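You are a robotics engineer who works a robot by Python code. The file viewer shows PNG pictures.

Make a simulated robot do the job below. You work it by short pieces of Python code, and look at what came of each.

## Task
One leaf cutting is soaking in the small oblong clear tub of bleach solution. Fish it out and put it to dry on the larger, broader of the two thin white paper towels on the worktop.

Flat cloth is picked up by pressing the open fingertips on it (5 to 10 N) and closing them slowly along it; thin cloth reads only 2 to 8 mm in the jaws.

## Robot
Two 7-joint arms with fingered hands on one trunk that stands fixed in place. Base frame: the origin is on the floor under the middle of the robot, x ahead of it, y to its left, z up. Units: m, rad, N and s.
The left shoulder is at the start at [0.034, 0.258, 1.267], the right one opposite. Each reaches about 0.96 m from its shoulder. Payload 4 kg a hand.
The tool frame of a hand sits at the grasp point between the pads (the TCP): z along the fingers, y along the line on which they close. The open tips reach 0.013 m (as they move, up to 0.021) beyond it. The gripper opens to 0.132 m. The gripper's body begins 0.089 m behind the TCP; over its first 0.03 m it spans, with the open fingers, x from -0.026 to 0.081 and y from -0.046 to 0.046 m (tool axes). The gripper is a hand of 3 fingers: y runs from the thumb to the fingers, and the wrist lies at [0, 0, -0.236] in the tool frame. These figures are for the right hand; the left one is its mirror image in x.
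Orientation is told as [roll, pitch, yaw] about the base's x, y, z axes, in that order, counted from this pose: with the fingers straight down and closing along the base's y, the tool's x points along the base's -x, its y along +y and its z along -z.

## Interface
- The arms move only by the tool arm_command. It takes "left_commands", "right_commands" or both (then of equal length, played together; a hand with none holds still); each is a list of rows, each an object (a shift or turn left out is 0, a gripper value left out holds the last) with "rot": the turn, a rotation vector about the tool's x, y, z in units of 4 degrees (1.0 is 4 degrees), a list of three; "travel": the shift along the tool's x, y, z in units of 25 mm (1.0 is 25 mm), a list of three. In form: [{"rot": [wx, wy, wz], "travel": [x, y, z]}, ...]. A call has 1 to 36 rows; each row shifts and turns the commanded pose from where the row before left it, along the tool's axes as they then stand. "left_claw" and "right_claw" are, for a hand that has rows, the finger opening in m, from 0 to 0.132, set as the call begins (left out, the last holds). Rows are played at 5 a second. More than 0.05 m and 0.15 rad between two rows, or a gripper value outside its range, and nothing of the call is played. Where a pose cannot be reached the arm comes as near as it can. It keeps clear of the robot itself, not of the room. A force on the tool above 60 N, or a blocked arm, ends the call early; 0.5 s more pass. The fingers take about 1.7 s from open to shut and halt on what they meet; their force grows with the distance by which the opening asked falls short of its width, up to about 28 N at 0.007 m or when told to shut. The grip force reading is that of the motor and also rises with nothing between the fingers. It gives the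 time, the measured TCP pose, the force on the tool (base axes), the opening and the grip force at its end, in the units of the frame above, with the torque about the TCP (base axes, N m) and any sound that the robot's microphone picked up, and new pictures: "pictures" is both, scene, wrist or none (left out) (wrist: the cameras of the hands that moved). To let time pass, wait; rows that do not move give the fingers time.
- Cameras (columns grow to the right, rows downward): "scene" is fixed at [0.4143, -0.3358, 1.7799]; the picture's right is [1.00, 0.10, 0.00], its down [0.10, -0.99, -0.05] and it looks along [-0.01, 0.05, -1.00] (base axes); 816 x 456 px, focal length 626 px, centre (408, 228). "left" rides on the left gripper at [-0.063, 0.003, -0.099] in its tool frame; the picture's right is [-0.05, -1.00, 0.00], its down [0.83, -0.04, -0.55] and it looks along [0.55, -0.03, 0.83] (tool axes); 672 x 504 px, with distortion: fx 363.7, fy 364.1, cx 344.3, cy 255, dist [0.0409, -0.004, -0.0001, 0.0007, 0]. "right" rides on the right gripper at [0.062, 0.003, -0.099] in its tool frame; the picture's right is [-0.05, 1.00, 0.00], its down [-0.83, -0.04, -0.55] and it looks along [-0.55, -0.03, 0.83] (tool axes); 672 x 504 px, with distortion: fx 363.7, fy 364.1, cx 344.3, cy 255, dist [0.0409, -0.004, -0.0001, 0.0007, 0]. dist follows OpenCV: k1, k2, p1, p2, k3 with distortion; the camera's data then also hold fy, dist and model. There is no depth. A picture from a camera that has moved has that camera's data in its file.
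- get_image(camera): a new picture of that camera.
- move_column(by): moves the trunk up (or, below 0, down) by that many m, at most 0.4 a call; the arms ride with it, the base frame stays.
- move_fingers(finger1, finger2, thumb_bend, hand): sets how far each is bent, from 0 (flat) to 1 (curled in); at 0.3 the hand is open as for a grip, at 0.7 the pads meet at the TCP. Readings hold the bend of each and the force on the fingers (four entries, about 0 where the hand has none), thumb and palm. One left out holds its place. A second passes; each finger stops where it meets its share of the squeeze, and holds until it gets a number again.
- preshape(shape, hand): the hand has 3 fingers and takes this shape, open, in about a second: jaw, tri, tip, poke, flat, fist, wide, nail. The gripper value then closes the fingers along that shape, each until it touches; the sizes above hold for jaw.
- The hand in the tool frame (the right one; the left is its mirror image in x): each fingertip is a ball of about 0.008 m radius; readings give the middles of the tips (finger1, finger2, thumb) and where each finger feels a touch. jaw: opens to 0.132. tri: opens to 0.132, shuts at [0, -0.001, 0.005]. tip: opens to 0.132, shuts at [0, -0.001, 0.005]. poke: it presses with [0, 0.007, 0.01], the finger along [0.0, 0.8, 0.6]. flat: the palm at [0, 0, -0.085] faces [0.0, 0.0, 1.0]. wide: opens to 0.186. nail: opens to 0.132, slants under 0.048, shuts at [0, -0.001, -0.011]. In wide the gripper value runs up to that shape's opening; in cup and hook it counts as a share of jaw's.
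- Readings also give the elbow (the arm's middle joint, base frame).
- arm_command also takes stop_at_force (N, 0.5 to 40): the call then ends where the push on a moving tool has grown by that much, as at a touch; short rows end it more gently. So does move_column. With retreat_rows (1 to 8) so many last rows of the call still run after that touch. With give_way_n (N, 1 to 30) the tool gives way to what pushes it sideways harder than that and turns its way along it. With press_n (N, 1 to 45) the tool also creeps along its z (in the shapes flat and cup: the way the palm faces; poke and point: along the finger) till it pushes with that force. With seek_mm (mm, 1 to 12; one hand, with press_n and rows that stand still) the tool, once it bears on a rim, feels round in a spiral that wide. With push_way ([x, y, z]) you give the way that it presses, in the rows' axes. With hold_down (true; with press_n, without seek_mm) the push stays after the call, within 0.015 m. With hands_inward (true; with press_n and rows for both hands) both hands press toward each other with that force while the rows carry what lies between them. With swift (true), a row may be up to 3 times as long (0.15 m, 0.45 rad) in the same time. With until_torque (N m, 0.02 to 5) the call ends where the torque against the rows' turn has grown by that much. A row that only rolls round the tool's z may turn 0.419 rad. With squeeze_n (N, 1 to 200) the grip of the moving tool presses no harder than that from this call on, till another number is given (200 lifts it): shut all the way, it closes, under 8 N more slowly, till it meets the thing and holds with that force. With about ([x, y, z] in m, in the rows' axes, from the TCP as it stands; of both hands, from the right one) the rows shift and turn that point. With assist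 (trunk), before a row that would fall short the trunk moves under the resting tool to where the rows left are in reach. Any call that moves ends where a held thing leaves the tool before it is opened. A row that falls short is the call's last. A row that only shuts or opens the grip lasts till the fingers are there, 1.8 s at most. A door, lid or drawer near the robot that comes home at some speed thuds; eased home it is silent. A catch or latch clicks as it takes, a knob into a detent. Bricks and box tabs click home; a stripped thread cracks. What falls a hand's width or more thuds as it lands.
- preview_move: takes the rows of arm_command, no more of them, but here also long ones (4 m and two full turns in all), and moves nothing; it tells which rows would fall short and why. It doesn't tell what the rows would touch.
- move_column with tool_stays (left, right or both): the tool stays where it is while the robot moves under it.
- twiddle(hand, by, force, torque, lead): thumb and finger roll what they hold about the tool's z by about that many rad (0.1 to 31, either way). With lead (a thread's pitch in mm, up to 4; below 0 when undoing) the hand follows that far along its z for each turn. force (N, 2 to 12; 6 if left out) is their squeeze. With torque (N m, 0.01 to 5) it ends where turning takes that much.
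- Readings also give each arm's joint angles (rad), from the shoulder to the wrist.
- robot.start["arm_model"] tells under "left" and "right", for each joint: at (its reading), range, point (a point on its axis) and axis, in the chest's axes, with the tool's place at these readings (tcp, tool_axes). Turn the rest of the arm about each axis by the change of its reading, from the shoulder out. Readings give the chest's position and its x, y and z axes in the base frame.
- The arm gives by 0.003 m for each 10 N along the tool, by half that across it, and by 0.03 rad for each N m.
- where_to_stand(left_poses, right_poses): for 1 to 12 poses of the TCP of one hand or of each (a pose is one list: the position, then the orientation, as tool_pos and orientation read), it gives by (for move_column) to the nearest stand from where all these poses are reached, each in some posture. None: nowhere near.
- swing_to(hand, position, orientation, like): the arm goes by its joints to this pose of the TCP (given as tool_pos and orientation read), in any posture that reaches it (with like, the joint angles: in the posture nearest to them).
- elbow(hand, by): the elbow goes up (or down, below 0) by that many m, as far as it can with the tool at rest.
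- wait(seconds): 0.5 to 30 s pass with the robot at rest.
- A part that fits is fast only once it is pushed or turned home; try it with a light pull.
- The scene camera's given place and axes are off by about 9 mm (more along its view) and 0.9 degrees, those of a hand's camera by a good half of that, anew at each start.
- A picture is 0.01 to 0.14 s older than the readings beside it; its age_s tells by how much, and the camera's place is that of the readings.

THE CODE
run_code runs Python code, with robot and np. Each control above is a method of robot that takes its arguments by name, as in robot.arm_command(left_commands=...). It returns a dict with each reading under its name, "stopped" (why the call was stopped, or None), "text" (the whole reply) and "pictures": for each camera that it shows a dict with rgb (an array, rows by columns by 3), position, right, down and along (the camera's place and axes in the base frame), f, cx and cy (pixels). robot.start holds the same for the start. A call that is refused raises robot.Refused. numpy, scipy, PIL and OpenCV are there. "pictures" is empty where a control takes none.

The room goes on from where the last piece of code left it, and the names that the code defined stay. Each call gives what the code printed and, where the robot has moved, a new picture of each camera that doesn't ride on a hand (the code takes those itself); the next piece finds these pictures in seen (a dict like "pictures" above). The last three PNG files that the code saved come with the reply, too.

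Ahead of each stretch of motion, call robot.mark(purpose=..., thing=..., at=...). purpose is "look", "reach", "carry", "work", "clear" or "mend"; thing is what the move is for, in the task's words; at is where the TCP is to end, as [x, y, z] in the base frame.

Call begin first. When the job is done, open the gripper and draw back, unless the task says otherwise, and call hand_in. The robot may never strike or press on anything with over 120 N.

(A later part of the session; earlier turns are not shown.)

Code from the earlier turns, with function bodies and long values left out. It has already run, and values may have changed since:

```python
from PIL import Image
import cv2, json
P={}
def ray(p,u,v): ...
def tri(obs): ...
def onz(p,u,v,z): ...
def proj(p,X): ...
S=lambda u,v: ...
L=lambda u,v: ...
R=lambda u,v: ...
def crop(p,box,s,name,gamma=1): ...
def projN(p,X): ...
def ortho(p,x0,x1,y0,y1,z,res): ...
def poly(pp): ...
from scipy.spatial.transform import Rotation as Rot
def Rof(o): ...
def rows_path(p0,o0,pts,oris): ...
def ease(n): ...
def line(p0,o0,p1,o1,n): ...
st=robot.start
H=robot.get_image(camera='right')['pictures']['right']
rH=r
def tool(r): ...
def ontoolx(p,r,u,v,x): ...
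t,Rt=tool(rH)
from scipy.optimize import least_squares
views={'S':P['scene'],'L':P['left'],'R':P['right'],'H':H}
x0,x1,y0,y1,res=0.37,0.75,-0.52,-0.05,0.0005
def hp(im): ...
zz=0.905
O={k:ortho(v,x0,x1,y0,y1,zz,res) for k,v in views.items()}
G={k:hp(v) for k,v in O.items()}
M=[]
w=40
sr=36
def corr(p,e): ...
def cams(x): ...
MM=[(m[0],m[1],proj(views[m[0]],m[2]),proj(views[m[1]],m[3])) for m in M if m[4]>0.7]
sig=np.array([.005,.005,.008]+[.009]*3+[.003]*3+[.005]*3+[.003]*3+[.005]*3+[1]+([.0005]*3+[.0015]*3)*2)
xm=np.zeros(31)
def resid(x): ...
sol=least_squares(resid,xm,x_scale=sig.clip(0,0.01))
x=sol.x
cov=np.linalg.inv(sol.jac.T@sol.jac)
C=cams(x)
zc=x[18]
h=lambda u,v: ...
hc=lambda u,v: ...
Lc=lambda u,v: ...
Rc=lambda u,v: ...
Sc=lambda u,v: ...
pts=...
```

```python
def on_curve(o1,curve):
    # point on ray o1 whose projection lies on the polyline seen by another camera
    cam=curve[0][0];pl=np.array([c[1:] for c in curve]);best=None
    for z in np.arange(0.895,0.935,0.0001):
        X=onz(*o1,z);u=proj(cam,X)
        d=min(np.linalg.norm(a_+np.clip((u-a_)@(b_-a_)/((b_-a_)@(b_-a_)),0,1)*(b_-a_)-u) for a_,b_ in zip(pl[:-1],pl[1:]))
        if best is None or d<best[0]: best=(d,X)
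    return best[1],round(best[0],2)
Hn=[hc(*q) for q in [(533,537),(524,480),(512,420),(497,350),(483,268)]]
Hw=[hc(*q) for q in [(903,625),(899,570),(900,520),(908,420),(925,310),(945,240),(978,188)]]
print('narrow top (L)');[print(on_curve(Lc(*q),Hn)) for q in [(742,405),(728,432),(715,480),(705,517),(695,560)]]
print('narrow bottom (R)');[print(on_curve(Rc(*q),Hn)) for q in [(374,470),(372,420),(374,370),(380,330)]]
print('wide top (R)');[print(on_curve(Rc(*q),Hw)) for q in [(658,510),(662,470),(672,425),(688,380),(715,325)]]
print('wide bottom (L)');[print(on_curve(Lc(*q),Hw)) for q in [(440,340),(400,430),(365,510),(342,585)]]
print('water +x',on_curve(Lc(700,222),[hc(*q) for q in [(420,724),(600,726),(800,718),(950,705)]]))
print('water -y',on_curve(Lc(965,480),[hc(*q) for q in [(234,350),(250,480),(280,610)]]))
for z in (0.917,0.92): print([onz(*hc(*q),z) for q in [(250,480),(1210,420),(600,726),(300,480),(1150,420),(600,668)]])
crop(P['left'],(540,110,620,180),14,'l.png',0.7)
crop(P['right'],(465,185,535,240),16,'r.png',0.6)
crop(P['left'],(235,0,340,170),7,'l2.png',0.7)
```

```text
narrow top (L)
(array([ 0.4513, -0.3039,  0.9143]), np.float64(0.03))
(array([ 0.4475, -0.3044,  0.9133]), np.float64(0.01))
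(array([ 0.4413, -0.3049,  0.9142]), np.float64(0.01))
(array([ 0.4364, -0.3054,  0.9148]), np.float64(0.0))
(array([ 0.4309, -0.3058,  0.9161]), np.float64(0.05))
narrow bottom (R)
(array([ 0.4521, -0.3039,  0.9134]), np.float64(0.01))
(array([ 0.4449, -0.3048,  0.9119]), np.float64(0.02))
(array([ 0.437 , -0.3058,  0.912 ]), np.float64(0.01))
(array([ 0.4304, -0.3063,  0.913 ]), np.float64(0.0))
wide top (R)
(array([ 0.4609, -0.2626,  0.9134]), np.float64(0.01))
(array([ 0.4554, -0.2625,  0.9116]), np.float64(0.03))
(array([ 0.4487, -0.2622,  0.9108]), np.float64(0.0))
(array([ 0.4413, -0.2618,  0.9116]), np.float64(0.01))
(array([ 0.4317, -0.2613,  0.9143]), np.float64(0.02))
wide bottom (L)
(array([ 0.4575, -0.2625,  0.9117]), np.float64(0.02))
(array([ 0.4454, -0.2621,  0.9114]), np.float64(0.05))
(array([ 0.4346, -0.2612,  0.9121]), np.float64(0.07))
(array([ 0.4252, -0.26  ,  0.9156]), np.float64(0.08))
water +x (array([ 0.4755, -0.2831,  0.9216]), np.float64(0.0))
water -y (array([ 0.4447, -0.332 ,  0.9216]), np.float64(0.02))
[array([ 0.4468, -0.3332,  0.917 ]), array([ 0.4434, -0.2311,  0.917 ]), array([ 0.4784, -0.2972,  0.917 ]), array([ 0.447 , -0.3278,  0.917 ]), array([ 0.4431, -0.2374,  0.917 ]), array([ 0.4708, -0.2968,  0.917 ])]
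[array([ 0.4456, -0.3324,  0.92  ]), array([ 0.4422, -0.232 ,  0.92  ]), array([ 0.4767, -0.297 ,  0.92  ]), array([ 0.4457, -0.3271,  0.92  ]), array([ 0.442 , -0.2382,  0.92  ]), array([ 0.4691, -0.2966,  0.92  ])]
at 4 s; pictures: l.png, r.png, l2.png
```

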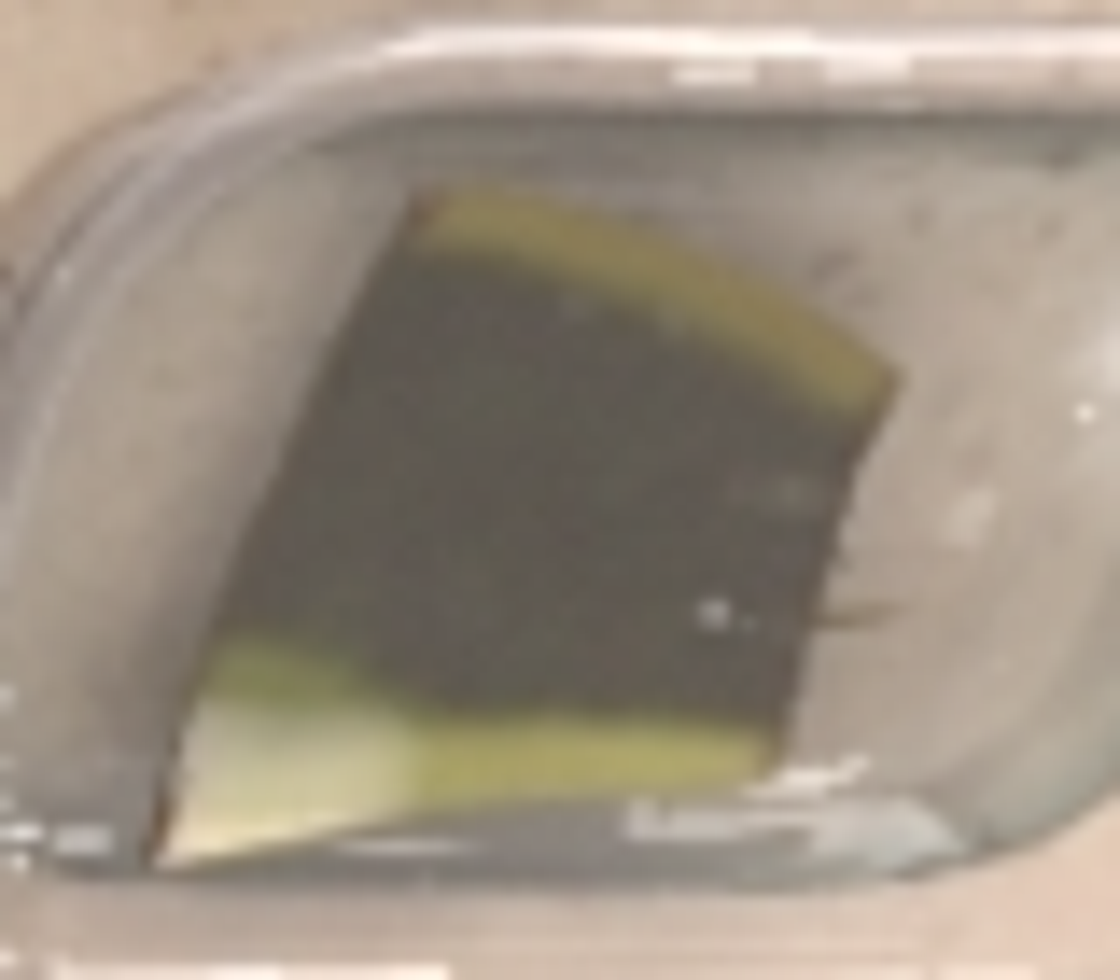

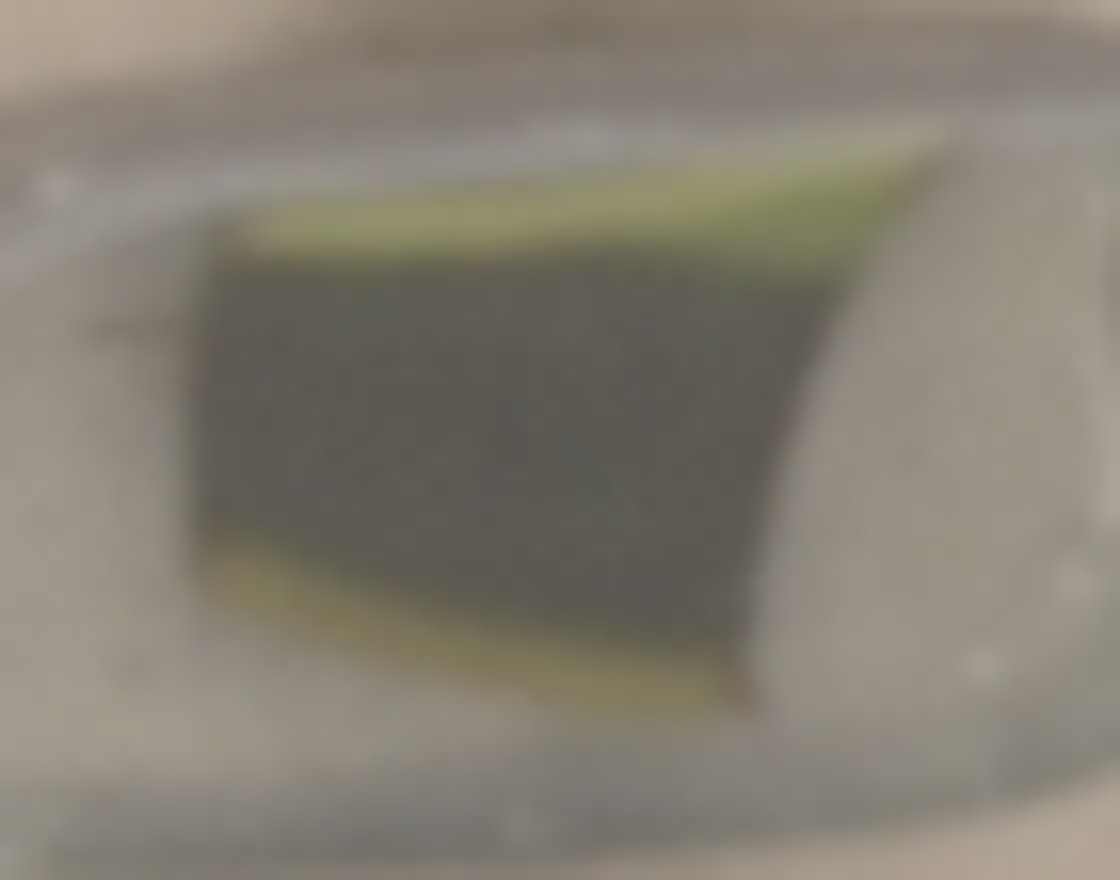

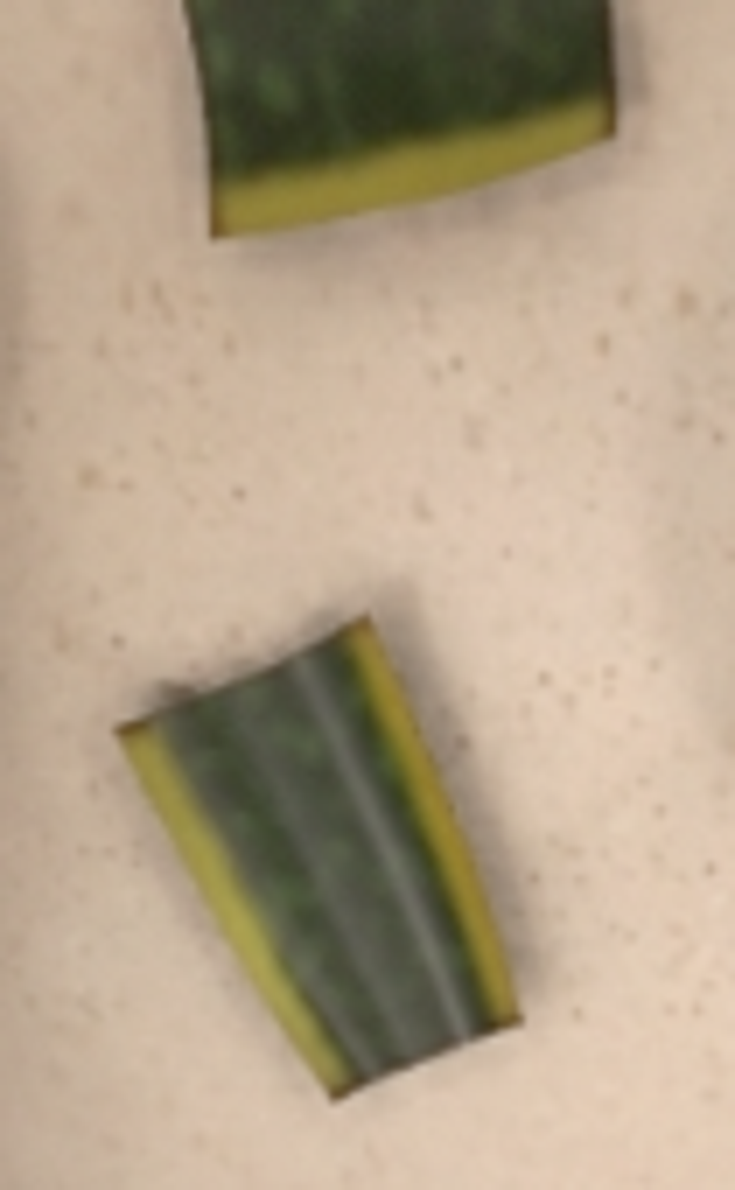

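```python
robot.mark(purpose='reach',thing='leaf cutting in the tub',at=[0.4425,-0.281,0.908])
r=rH
r=robot.arm_command(right_commands=line(r['right_tool_pos'],r['right_orientation'],[0.4425,-0.281,0.932],[0,0,0.01],6),right_claw=0.050)
r2=r
def show(r):
    for k in ['t','stopped','right_tool_pos','right_orientation','right_force','right_wrist_torque','right_finger_gap','right_finger_force','right_finger forces','right_fingertips']: print(k,r.get(k))
    print([l for l in r['text'].split('\n') if not l.startswith(('left_','right_','chest','trunk','t:'))])
show(r)
def look():
    a=robot.get_image(camera='right')['pictures']['right'];b=robot.get_image(camera='left')['pictures']['left']
    Image.fromarray((255*(a['rgb']/255.)**0.8).astype(np.uint8)).resize((1344,1008),Image.LANCZOS).save('r.png')
    crop(b,(510,80,672,220),8,'l.png',0.8)
    return corr(a,x[12:18]),corr(b,x[6:12])
H2,L2=look()
```

```text
t 6.0
stopped None
right_tool_pos [0.4423, -0.2793, 0.9371]
right_orientation [-0.011, -0.002, 0.011]
right_force [-1.3, 1.0, 11.8]
right_wrist_torque [-0.56, -0.01, -0.07]
right_finger_gap 0.0499
right_finger_force 0.0
right_finger forces [1.3, 0.1, 0.1, 0.0, 10.3, 0.1]
right_fingertips [[0.0116, 0.0322, -0.0091], [-0.0121, 0.0321, -0.0091], [0.0001, -0.0344, -0.0108]]
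["right joints allow a turn about the tool's z of: [0.873, -5.236]"]
at 7 s; pictures: scene, r.png, l.png
```

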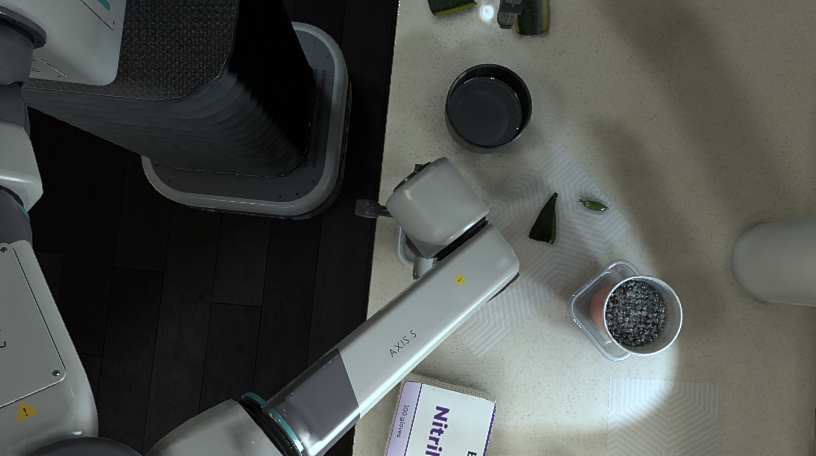

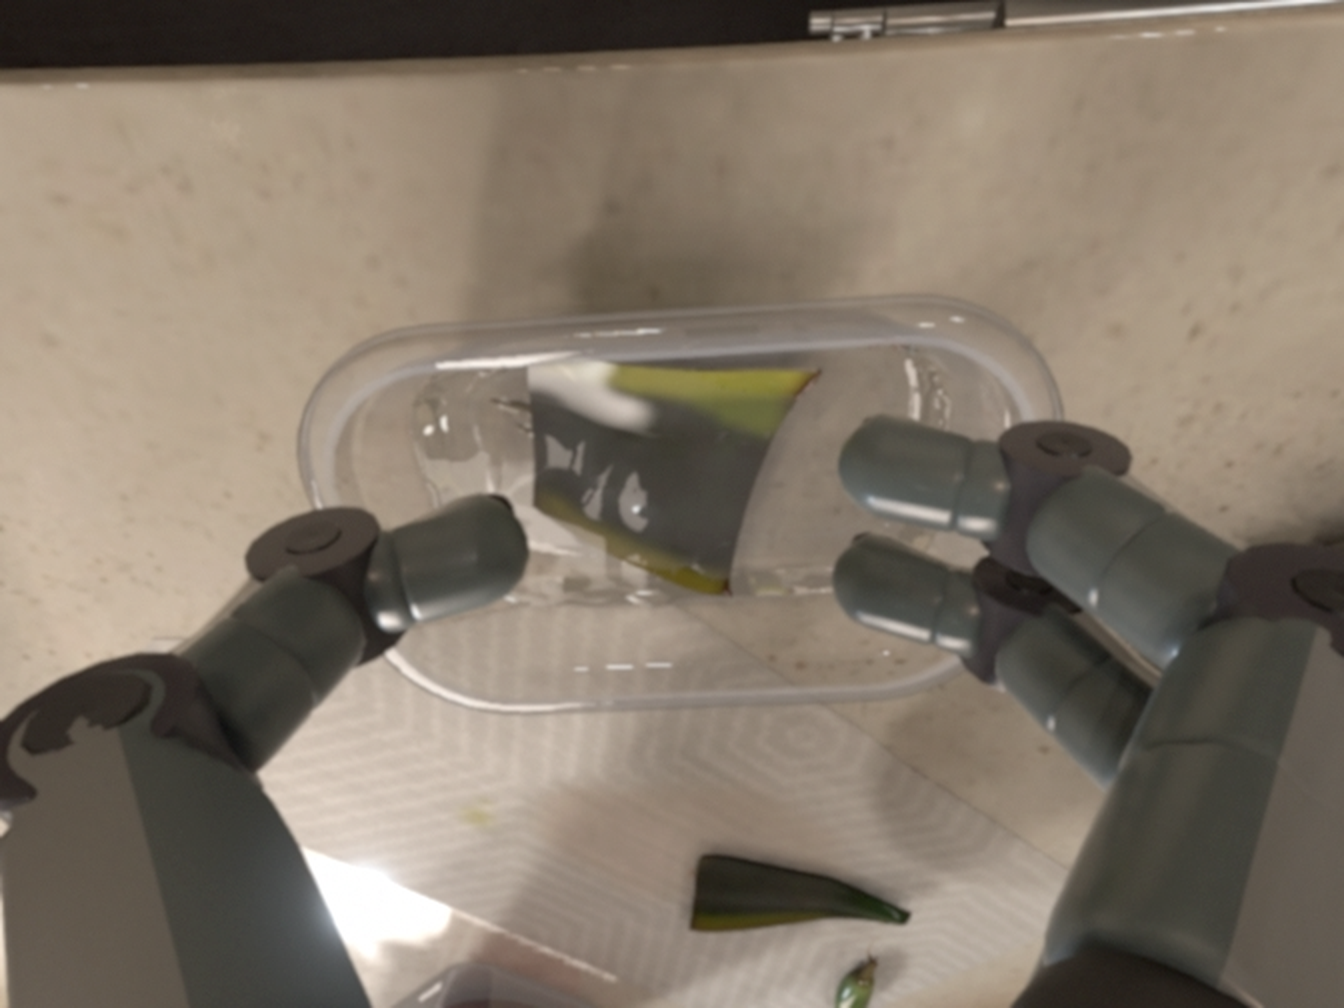

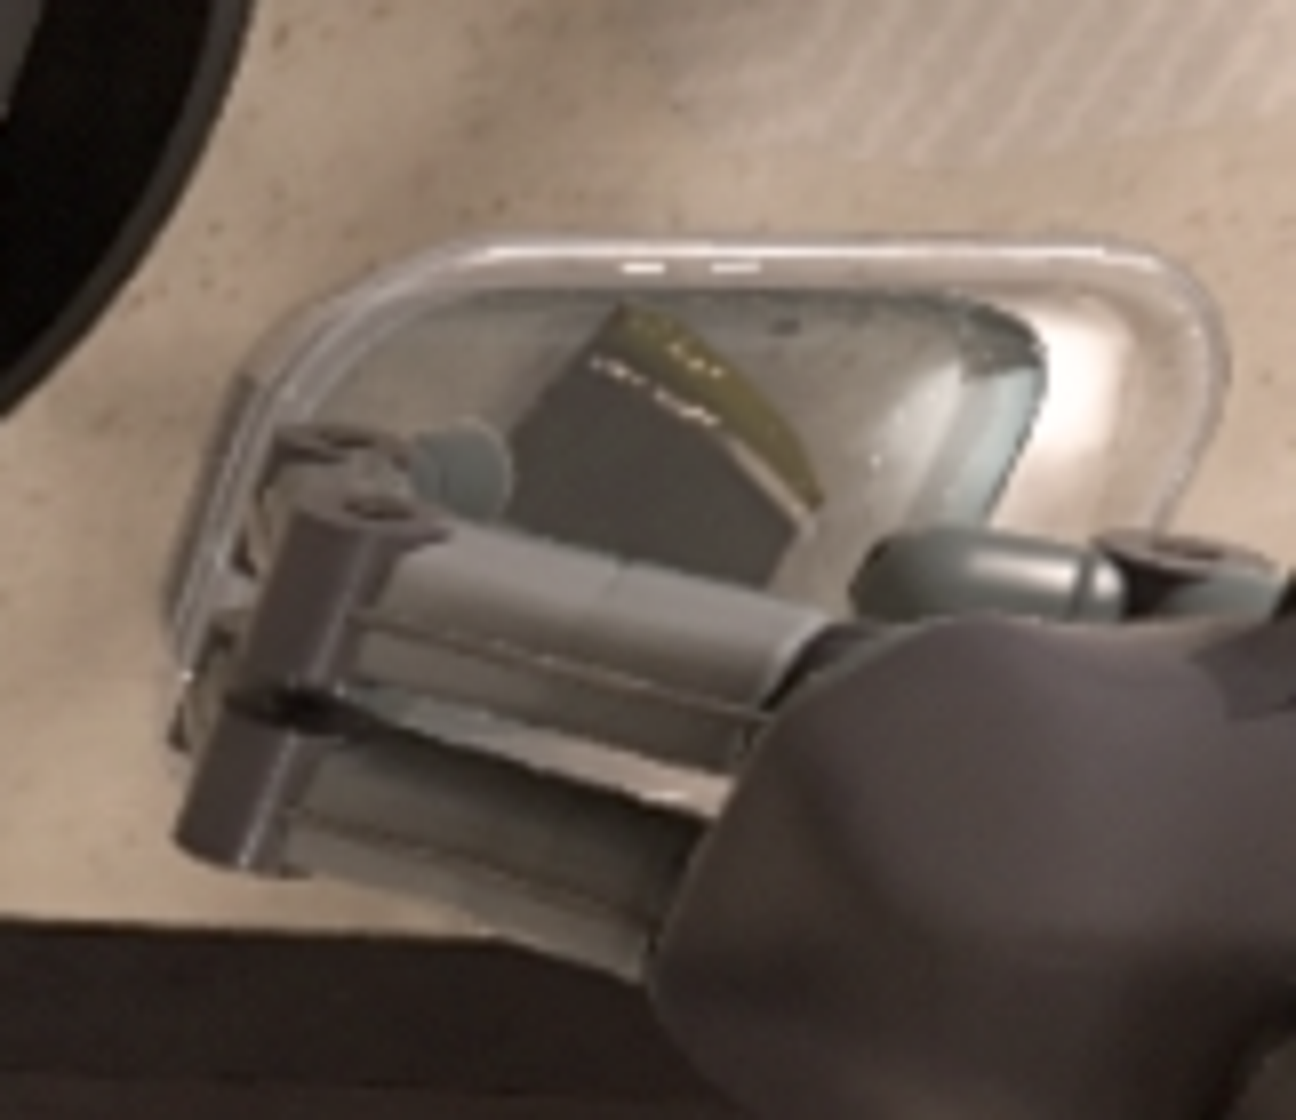

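```python
print(r2['text'])
t2,Rt2=tool(r2)
print([t2+Rt2@np.array(f) for f in r2['right_fingertips']])
H2,L2=look()
h2=lambda u,v:(H2,u/2-.5,v/2-.5);l2=lambda u,v:(L2,510+u/8-.5,80+v/8-.5)
print('hex',onz(*h2(802,738),zc),onz(*h(790,595),zc))
for z in (0.935,0.939,0.945,0.95):
    print(z,'H2',[onz(*h2(u,v),z) for u,v in [(298,450),(1062,410),(650,709)]],'L2',[onz(*l2(u,v),z) for u,v in [(800,236),(1195,490)]])
print('TR',tri([h2(730,594),l2(622,305)]),'BR',tri([h2(535,507),l2(825,500)]))
```

```text
t: 6.0
left_tool_pos: [0.4876, -0.0277, 1.2199]
left_orientation: [0.001, 0.003, 0.0]
left_force: [-0.4, 0.7, 0.7]
left_wrist_torque: [0.01, -0.03, -0.01]
left_finger_gap: 0.1319
left_finger_force: 0.1
left_shape: jaw
left_bend: [0.3, 0.3, 0.3]
left_finger forces: [0.1, 0.0, 0.1, 0.0, 0.0, 0.0]
left_fingertips: [[-0.0119, 0.074, 0.0054], [0.0117, 0.0739, 0.0048], [-0.0002, -0.0748, 0.0041]]
left_joint angles: [1.833, 0.234, -1.346, 1.321, -1.452, 1.876, -0.445]
left_elbow: [0.363, 0.3077, 1.3396]
right_tool_pos: [0.4423, -0.2793, 0.9371]
right_orientation: [-0.011, -0.002, 0.011]
right_force: [-1.3, 1.0, 11.8]
right_wrist_torque: [-0.56, -0.01, -0.07]
right_finger_gap: 0.0499
right_finger_force: 0.0
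right_shape: nail
right_bend: [0.58, 0.58, 0.42]
right_finger forces: [1.3, 0.1, 0.1, 0.0, 10.3, 0.1]
right_fingertips: [[0.0116, 0.0322, -0.0091], [-0.0121, 0.0321, -0.0091], [0.0001, -0.0344, -0.0108]]
right_touch: [[0.0138, 0.0511, -0.0118], -, [0.0001, -0.0533, -0.0086]]
right_joint angles: [-0.929, 2.208, 0.609, 1.904, -1.396, 1.028, 2.323]
right_elbow: [0.2297, -0.5222, 1.3629]
right joints allow a turn about the tool's z of: [0.873, -5.236]
trunk travel left (down, up): [-0.296, 0.166]
chest position: [-0.003, -0.0007, 1.2724]
chest axes: [[0.9974, 0.0, -0.0724], [0.0, 1.0, 0.0006], [0.0724, -0.0006, 0.9974]]
[array([ 0.4303, -0.2471,  0.9458]), array([ 0.454 , -0.247 ,  0.9459]), array([ 0.4426, -0.3136,  0.9483])]
hex [ 0.5422 -0.256   0.9031] [ 0.5387 -0.2549  0.9031]
0.935 H2 [array([ 0.4305, -0.3462,  0.935 ]), array([ 0.4275, -0.225 ,  0.935 ]), array([ 0.4934, -0.2934,  0.935 ])] L2 [array([ 0.4847, -0.2825,  0.935 ]), array([ 0.4567, -0.345 ,  0.935 ])]
0.939 H2 [array([ 0.4284, -0.3436,  0.939 ]), array([ 0.4255, -0.2271,  0.939 ]), array([ 0.4889, -0.2929,  0.939 ])] L2 [array([ 0.4854, -0.2797,  0.939 ]), array([ 0.4577, -0.3416,  0.939 ])]
0.945 H2 [array([ 0.4252, -0.3397,  0.945 ]), array([ 0.4225, -0.2303,  0.945 ]), array([ 0.4821, -0.2921,  0.945 ])] L2 [array([ 0.4865, -0.2757,  0.945 ]), array([ 0.4593, -0.3366,  0.945 ])]
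0.95 H2 [array([ 0.4226, -0.3365,  0.95  ]), array([ 0.4201, -0.2329,  0.95  ]), array([ 0.4764, -0.2914,  0.95  ])] L2 [array([ 0.4874, -0.2723,  0.95  ]), array([ 0.4605, -0.3324,  0.95  ])]
TR (array([ 0.4737, -0.2751,  0.9209]), [0.0013, 0.0013]) BR (array([ 0.4505, -0.3122,  0.9212]), [0.0016, 0.0016])
at 7 s; pictures: r.png, l.png
```

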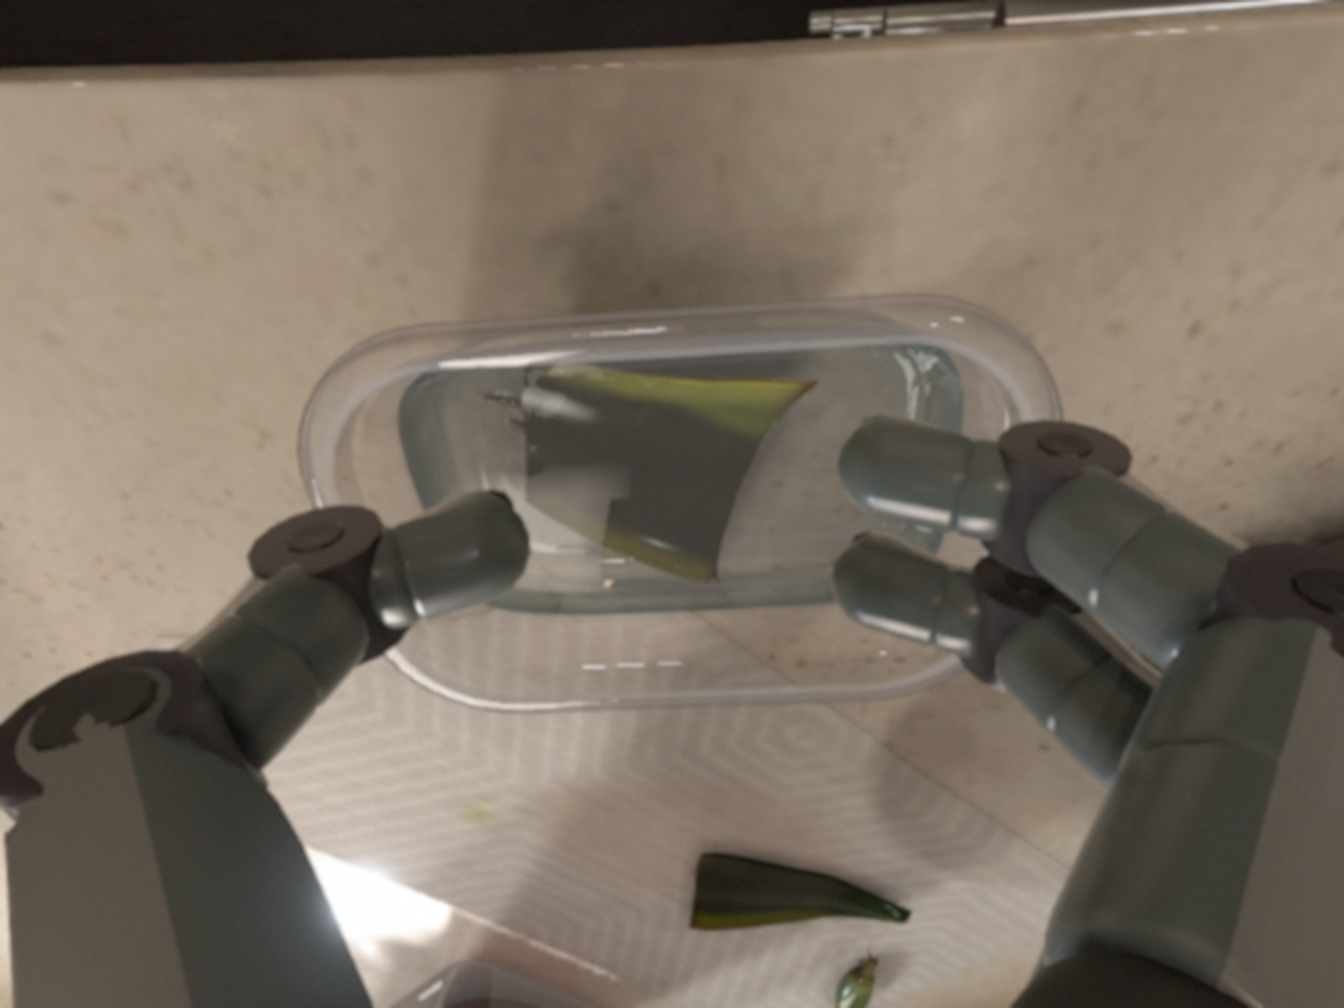

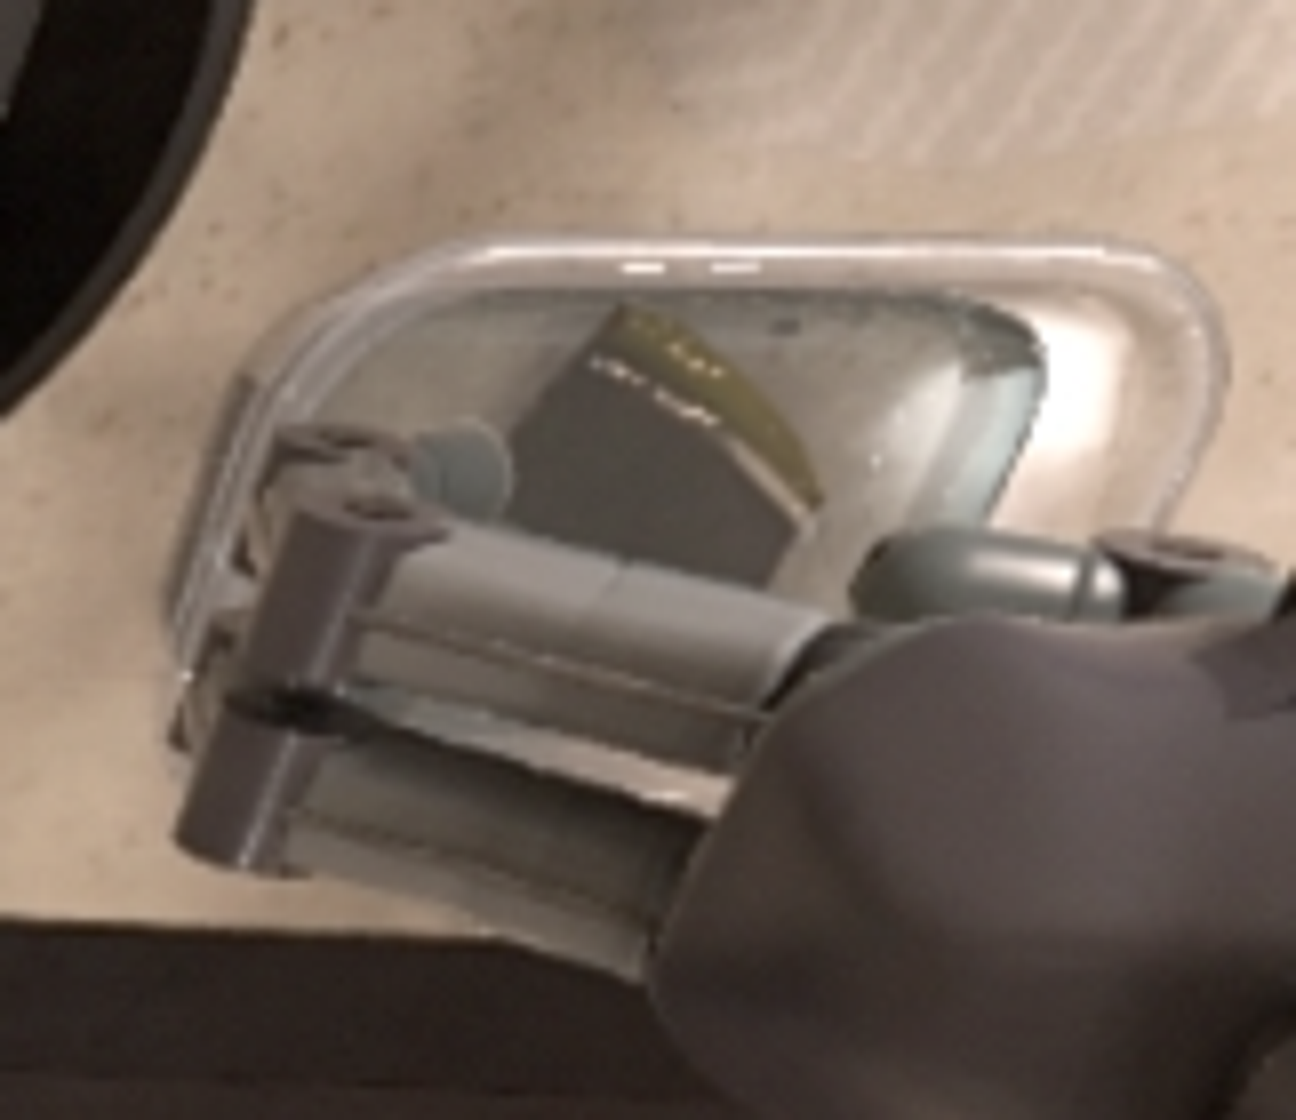

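```python
robot.mark(purpose='mend',thing='leaf cutting in the tub',at=[0.4435,-0.281,0.977])
# the commanded pose is the one last asked for
r=robot.arm_command(right_commands=line([0.4425,-0.281,0.932],[0,0,0.01],[0.4435,-0.281,0.978],[0,0,0.01],4))
show(r);r3=r
H3,L3=look()
```

```text
t 8.0
stopped None
right_tool_pos [0.4447, -0.2796, 0.9789]
right_orientation [-0.001, 0.001, 0.012]
right_force [0.3, 0.4, 0.7]
right_wrist_torque [-0.03, 0.0, -0.02]
right_finger_gap 0.0505
right_finger_force 0.1
right_finger forces [0.1, 0.1, 0.0, 0.1, 0.0, 0.1]
right_fingertips [[0.0117, 0.0323, -0.0088], [-0.0121, 0.0321, -0.0091], [0.0005, -0.0341, -0.0101]]
["right joints allow a turn about the tool's z of: [0.873, -5.236]"]
at 8 s; pictures: scene, r.png, l.png
```

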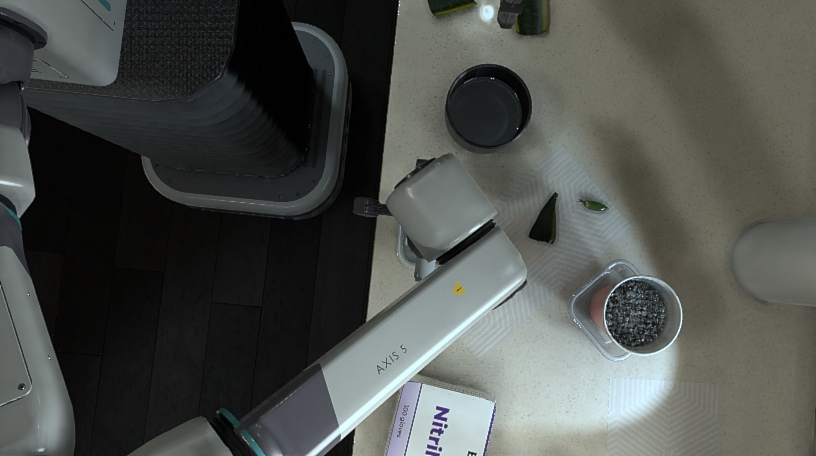

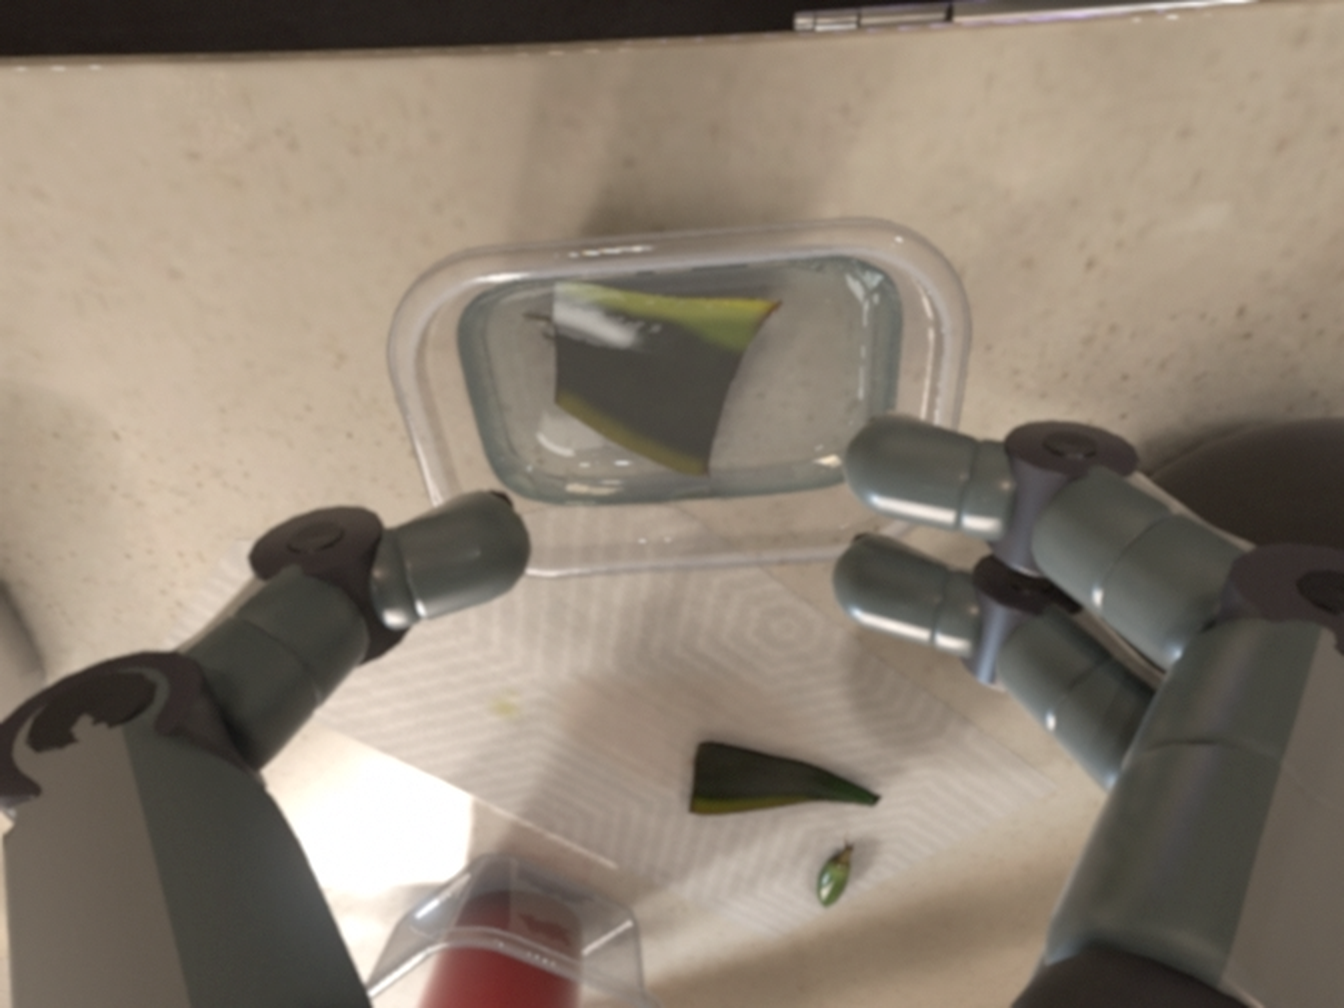

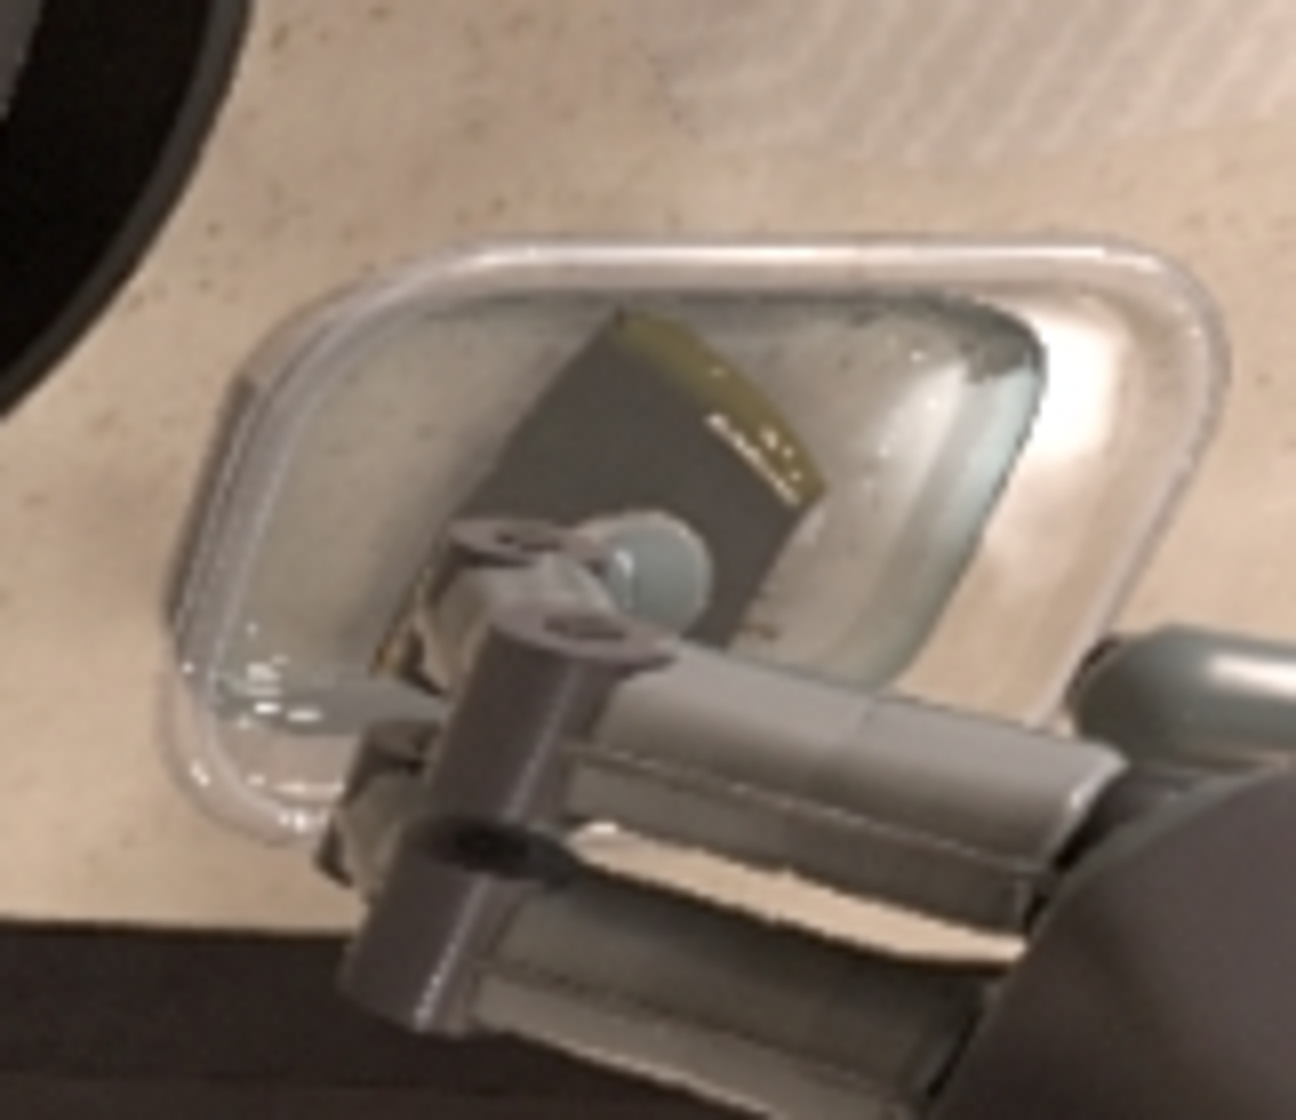

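```python
raw3=robot.get_image(camera='right')['pictures']['right'];rawL3=robot.get_image(camera='left')['pictures']['left']
def uncorr(q,e):
    Bn=np.array([q['right'],q['down'],q['along']]).T;B=Bn@Rot.from_rotvec(e[3:6]).as_matrix().T
    p=dict(q);p['position']=q['position']-B@e[:3];p['right'],p['down'],p['along']=B.T;return p
views['H2']=uncorr(H2,x[12:18]);views['H3']=raw3
cc={**C,'H2':H2,'H3':corr(raw3,x[12:18])}
x0,x1,y0,y1=0.37,0.75,-0.52,-0.05
def match(ref,oth,z,w=30,sr=20):
    Ga,Gb=hp(ortho(cc[ref],x0,x1,y0,y1,z,res)),hp(ortho(cc[oth],x0,x1,y0,y1,z,res));out=[]
    for cy in range(w+sr,Ga.shape[0]-w-sr,36):
        for cx in range(w+sr,Ga.shape[1]-w-sr,36):
            A=np.array([x0+cx*res,y1-cy*res,z])
            if A[0]<0.515 and -0.365<A[1]<-0.2: continue
            T=Ga[cy-w:cy+w,cx-w:cx+w]
            if np.abs(T).max()>0.08 or T.std()<0.002: continue
            c=cv2.matchTemplate(np.clip(Gb[cy-w-sr:cy+w+sr,cx-w-sr:cx+w+sr],-.08,.08),T,cv2.TM_CCOEFF_NORMED);_,mx,_,(i,j)=cv2.minMaxLoc(c)
            if mx<0.75 or i in(0,2*sr) or j in(0,2*sr): continue
            dx=i-sr+(c[j,i-1]-c[j,i+1])/(2*(c[j,i-1]-2*c[j,i]+c[j,i+1]));dy=j-sr+(c[j-1,i]-c[j+1,i])/(2*(c[j-1,i]-2*c[j,i]+c[j+1,i]))
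            out.append((ref,oth,proj(cc[ref],A),proj(cc[oth],A+[dx*res,-dy*res,0])))
    print(ref,oth,len(out));return out
MM=sum([match(a_,b_,zc) for a_,b_ in [('H','S'),('H','L'),('H','R'),('L','S'),('R','S'),('H3','H'),('H3','S'),('H3','R'),('H2','H'),('H2','H3'),('H2','S')]],[])
def cams(x):
    c={'S':corr(views['S'],x[0:6]),'L':corr(views['L'],x[6:12])}
    for i,k in enumerate(['R','H','H2','H3']): c[k]=corr(corr(views[k],x[12:18]),x[19+6*i:25+6*i])
    return c
sig=np.array([.005,.005,.008]+[.009]*3+[.003]*3+[.005]*3+[.003]*3+[.005]*3+[1]+([.0005]*3+[.0015]*3)*2+[.001]*3+[.004]*3+[.0005]*3+[.0015]*3)
xm=np.zeros(43);xm[18]=0.905
sol=least_squares(resid,xm,x_scale=sig.clip(0,0.01));xn=sol.x;print(xn,np.sqrt(np.mean(sol.fun[:-43]**2)))
print('sd',np.sqrt(np.diag(np.linalg.inv(sol.jac.T@sol.jac)))[12:19])
Cn=cams(xn)
t3,Rt3=tool(r3)
for f in r3['right_fingertips']: print('tip px',(proj(Cn['H3'],t3+Rt3@np.array(f))+.5)*2)
Ln=corr(rawL3,xn[6:12])
def yz(p,u,v):
    o,d=ray(p,u,v);return Rt3.T@(o-t3),Rt3.T@d
for n,a_,b_ in [('f dip',(1072,446),(520,540)),('f pip',(1328,587),(583,627))]:
    o1,d1=yz(Cn['H3'],a_[0]/2-.5,a_[1]/2-.5);o2,d2=yz(Ln,510+b_[0]/8-.5,80+b_[1]/8-.5)
    s=np.linalg.solve(np.array([d1[1:],-d2[1:]]).T,(o2-o1)[1:]);print(n,o1+s[0]*d1,o2+s[1]*d2)
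Image.fromarray(raw3['rgb']).resize((1344,1008),Image.LANCZOS).save('r.png')
```

```text
H S 62
H L 3
H R 54
L S 9
R S 82
H3 H 65
H3 S 62
H3 R 47
H2 H 26
H2 H3 29
H2 S 26
[ 0.0045 -0.0005  0.0162  0.0006  0.0112  0.0015 -0.0006 -0.0031 -0.0004
  0.0034 -0.0006 -0.0016 -0.0015 -0.0018 -0.0057  0.0056  0.0023  0.0036
  0.9053  0.0001  0.0003 -0.     -0.0003  0.0009  0.0005 -0.0012  0.0008
 -0.0001 -0.0001 -0.0007  0.      0.0007 -0.0009  0.0001 -0.0008  0.0012
  0.0022  0.0008 -0.0009 -0.0001  0.0011 -0.0001 -0.0005] 0.37441925030613776
sd [0.0022 0.0022 0.0022 0.0013 0.0018 0.0024 0.0023]
tip px [919.9669 476.6511]
tip px [901.9421 601.5523]
tip px [487.925  562.4803]
f dip [ 0.0191  0.0497 -0.0149] [-0.021   0.0497 -0.0149]
f pip [ 0.0199  0.0597 -0.0459] [-0.0214  0.0597 -0.0459]
at 8 s; pictures: r.png
```

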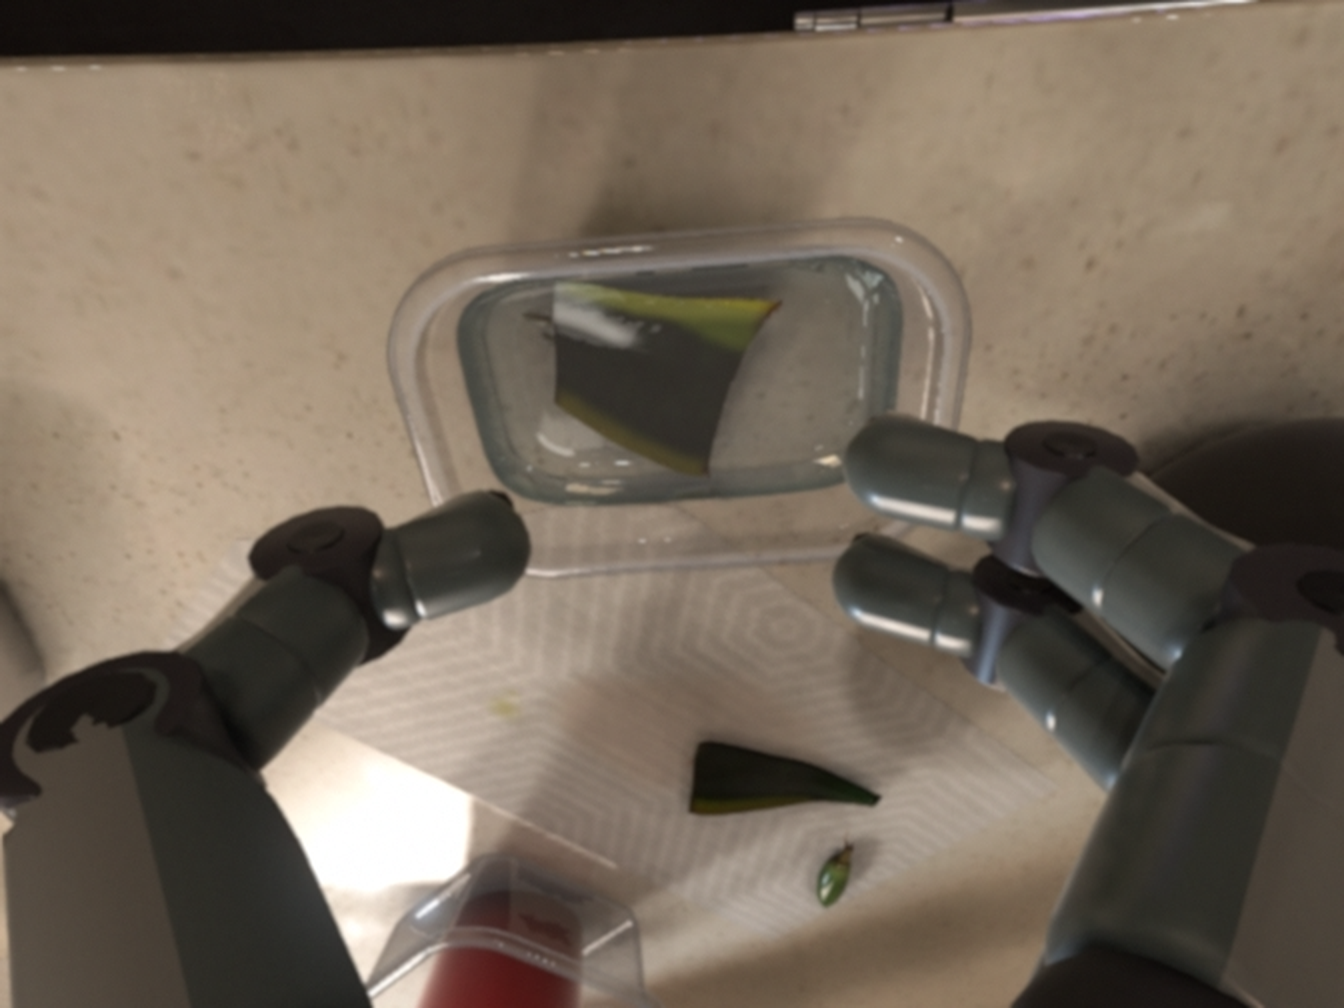

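```python
tipsobs=[('H3',r3,[(894,466),(879,580),(479,548)]),('H',rH,[(903,451),(890,566),(469,529)])]
def resid2(xx):
    x=xx[:43];out=list(resid(x));c=cams(x)
    for k,rr,ob in tipsobs:
        t_,R_=tool(rr)
        for f,o in zip(rr['right_fingertips'],ob):
            f=np.array(f,float);f[1]-=np.sign(f[1])*xx[43]
            out+=list(((proj(c[k],t_+R_@f)+.5)*2-o)/5)
    return np.r_[out,xx[43]/0.001]
sol=least_squares(resid2,np.r_[xn,0],x_scale=np.r_[sig.clip(0,0.01),0.001]);x=sol.x;print(x[:19],x[43],sol.fun[-13:])
C=cams(x);zc=x[18];L3=corr(rawL3,x[6:12]);H3=C['H3']
h3=lambda u,v:(H3,u/2-.5,v/2-.5);l3=lambda u,v:(L3,510+u/8-.5,80+v/8-.5)
print('TR',tri([h3(709,476),l3(618,312)]),'BR',tri([h3(555,402),l3(828,490)]),'TL',tri([h3(781,302),l3(376,675)]),'root',tri([h3(526,316),l3(780,632)]))
print('water +x',on_curve(l3(760,291),[h3(*q) for q in [(560,504),(640,503),(720,497),(800,489)]]))
for z in (0.918,0.922):
    print(z,'narrow',[onz(*h3(u,v),z)[:2] for u,v in [(554,283),(553,340),(555,402)]],'wide',[onz(*h3(u,v),z)[:2] for u,v in [(760,330),(742,360),(728,392),(716,435),(709,476)]])
for z in (0.942,0.946): print(z,'rim outer',[onz(*h3(u,v),z)[:2] for u,v in [(400,415),(968,370),(660,572)]],'inner',[onz(*h3(u,v),z)[:2] for u,v in [(424,410),(942,370),(660,556),(660,262)]])
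for n,a_,b_ in [('f dip',(1072,446),(520,540)),('f pip',(1328,587),(583,627))]:
    o1,d1=yz(H3,a_[0]/2-.5,a_[1]/2-.5);o2,d2=yz(L3,510+b_[0]/8-.5,80+b_[1]/8-.5)
    s=np.linalg.solve(np.array([d1[1:],-d2[1:]]).T,(o2-o1)[1:]);print(n,o1+s[0]*d1,o2+s[1]*d2)
for n,(u,v),xx in [('f1 dip',(1192,425),0.02),('f1 pip',(1263,572),0.02),('th dip',(205,535),0.008),('th pip',(160,680),0.008)]:
    print('open',n,ontoolx(C['R'],st,u/2-.5,v/2-.5,xx))
crop(raw3,(180,100,500,300),5,'r.png',0.8)
```

```text
[ 0.0041 -0.0024  0.0135  0.0011  0.0116  0.0013 -0.0024 -0.0014 -0.0027
  0.0029 -0.0006 -0.0015  0.0006 -0.0002 -0.0087  0.0055  0.0024  0.0035
  0.9089] 0.000579839969271564 [ 0.333   0.21    0.3192  1.9525  0.9206  0.5693 -0.4852 -2.0211  0.2799
  0.0014 -0.9646 -0.3075  0.5798]
TR (array([ 0.4727, -0.276 ,  0.9211]), [0.0003, 0.0003]) BR (array([ 0.4511, -0.3135,  0.9197]), [0.0006, 0.0006]) TL (array([ 0.4262, -0.2596,  0.9278]), [0.0007, 0.0007]) root (array([ 0.4308, -0.3181,  0.9166]), [0.001, 0.001])
water +x (array([ 0.4769, -0.2898,  0.9256]), np.float64(0.02))
0.918 narrow [array([ 0.4224, -0.3093]), array([ 0.4356, -0.3115]), array([ 0.4514, -0.3134])] wide [array([ 0.4352, -0.2628]), array([ 0.4424, -0.267 ]), array([ 0.4505, -0.2705]), array([ 0.4622, -0.2737]), array([ 0.4743, -0.2758])]
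0.922 narrow [array([ 0.4213, -0.3086]), array([ 0.4341, -0.3107]), array([ 0.4496, -0.3125])] wide [array([ 0.4338, -0.2631]), array([ 0.4408, -0.2673]), array([ 0.4487, -0.2706]), array([ 0.4601, -0.2737]), array([ 0.4719, -0.2758])]
0.942 rim outer [array([ 0.4422, -0.3415]), array([ 0.4371, -0.2221]), array([ 0.487 , -0.2888])] inner [array([ 0.4412, -0.3362]), array([ 0.4368, -0.2274]), array([ 0.4821, -0.2885]), array([ 0.4126, -0.284 ])]
0.946 rim outer [array([ 0.4403, -0.3397]), array([ 0.4354, -0.2236]), array([ 0.4839, -0.2885])] inner [array([ 0.4394, -0.3345]), array([ 0.4351, -0.2288]), array([ 0.4791, -0.2882]), array([ 0.4115, -0.2838])]
f dip [ 0.0194  0.0518 -0.0185] [-0.0208  0.0518 -0.0185]
f pip [ 0.0202  0.0617 -0.0494] [-0.0212  0.0617 -0.0494]
open f1 dip [ 0.02    0.0678 -0.0171]
open f1 pip [ 0.02    0.0573 -0.0478]
open th dip [ 0.008  -0.0723 -0.0143]
open th pip [ 0.008  -0.0608 -0.0442]
at 8 s; pictures: r.png
```

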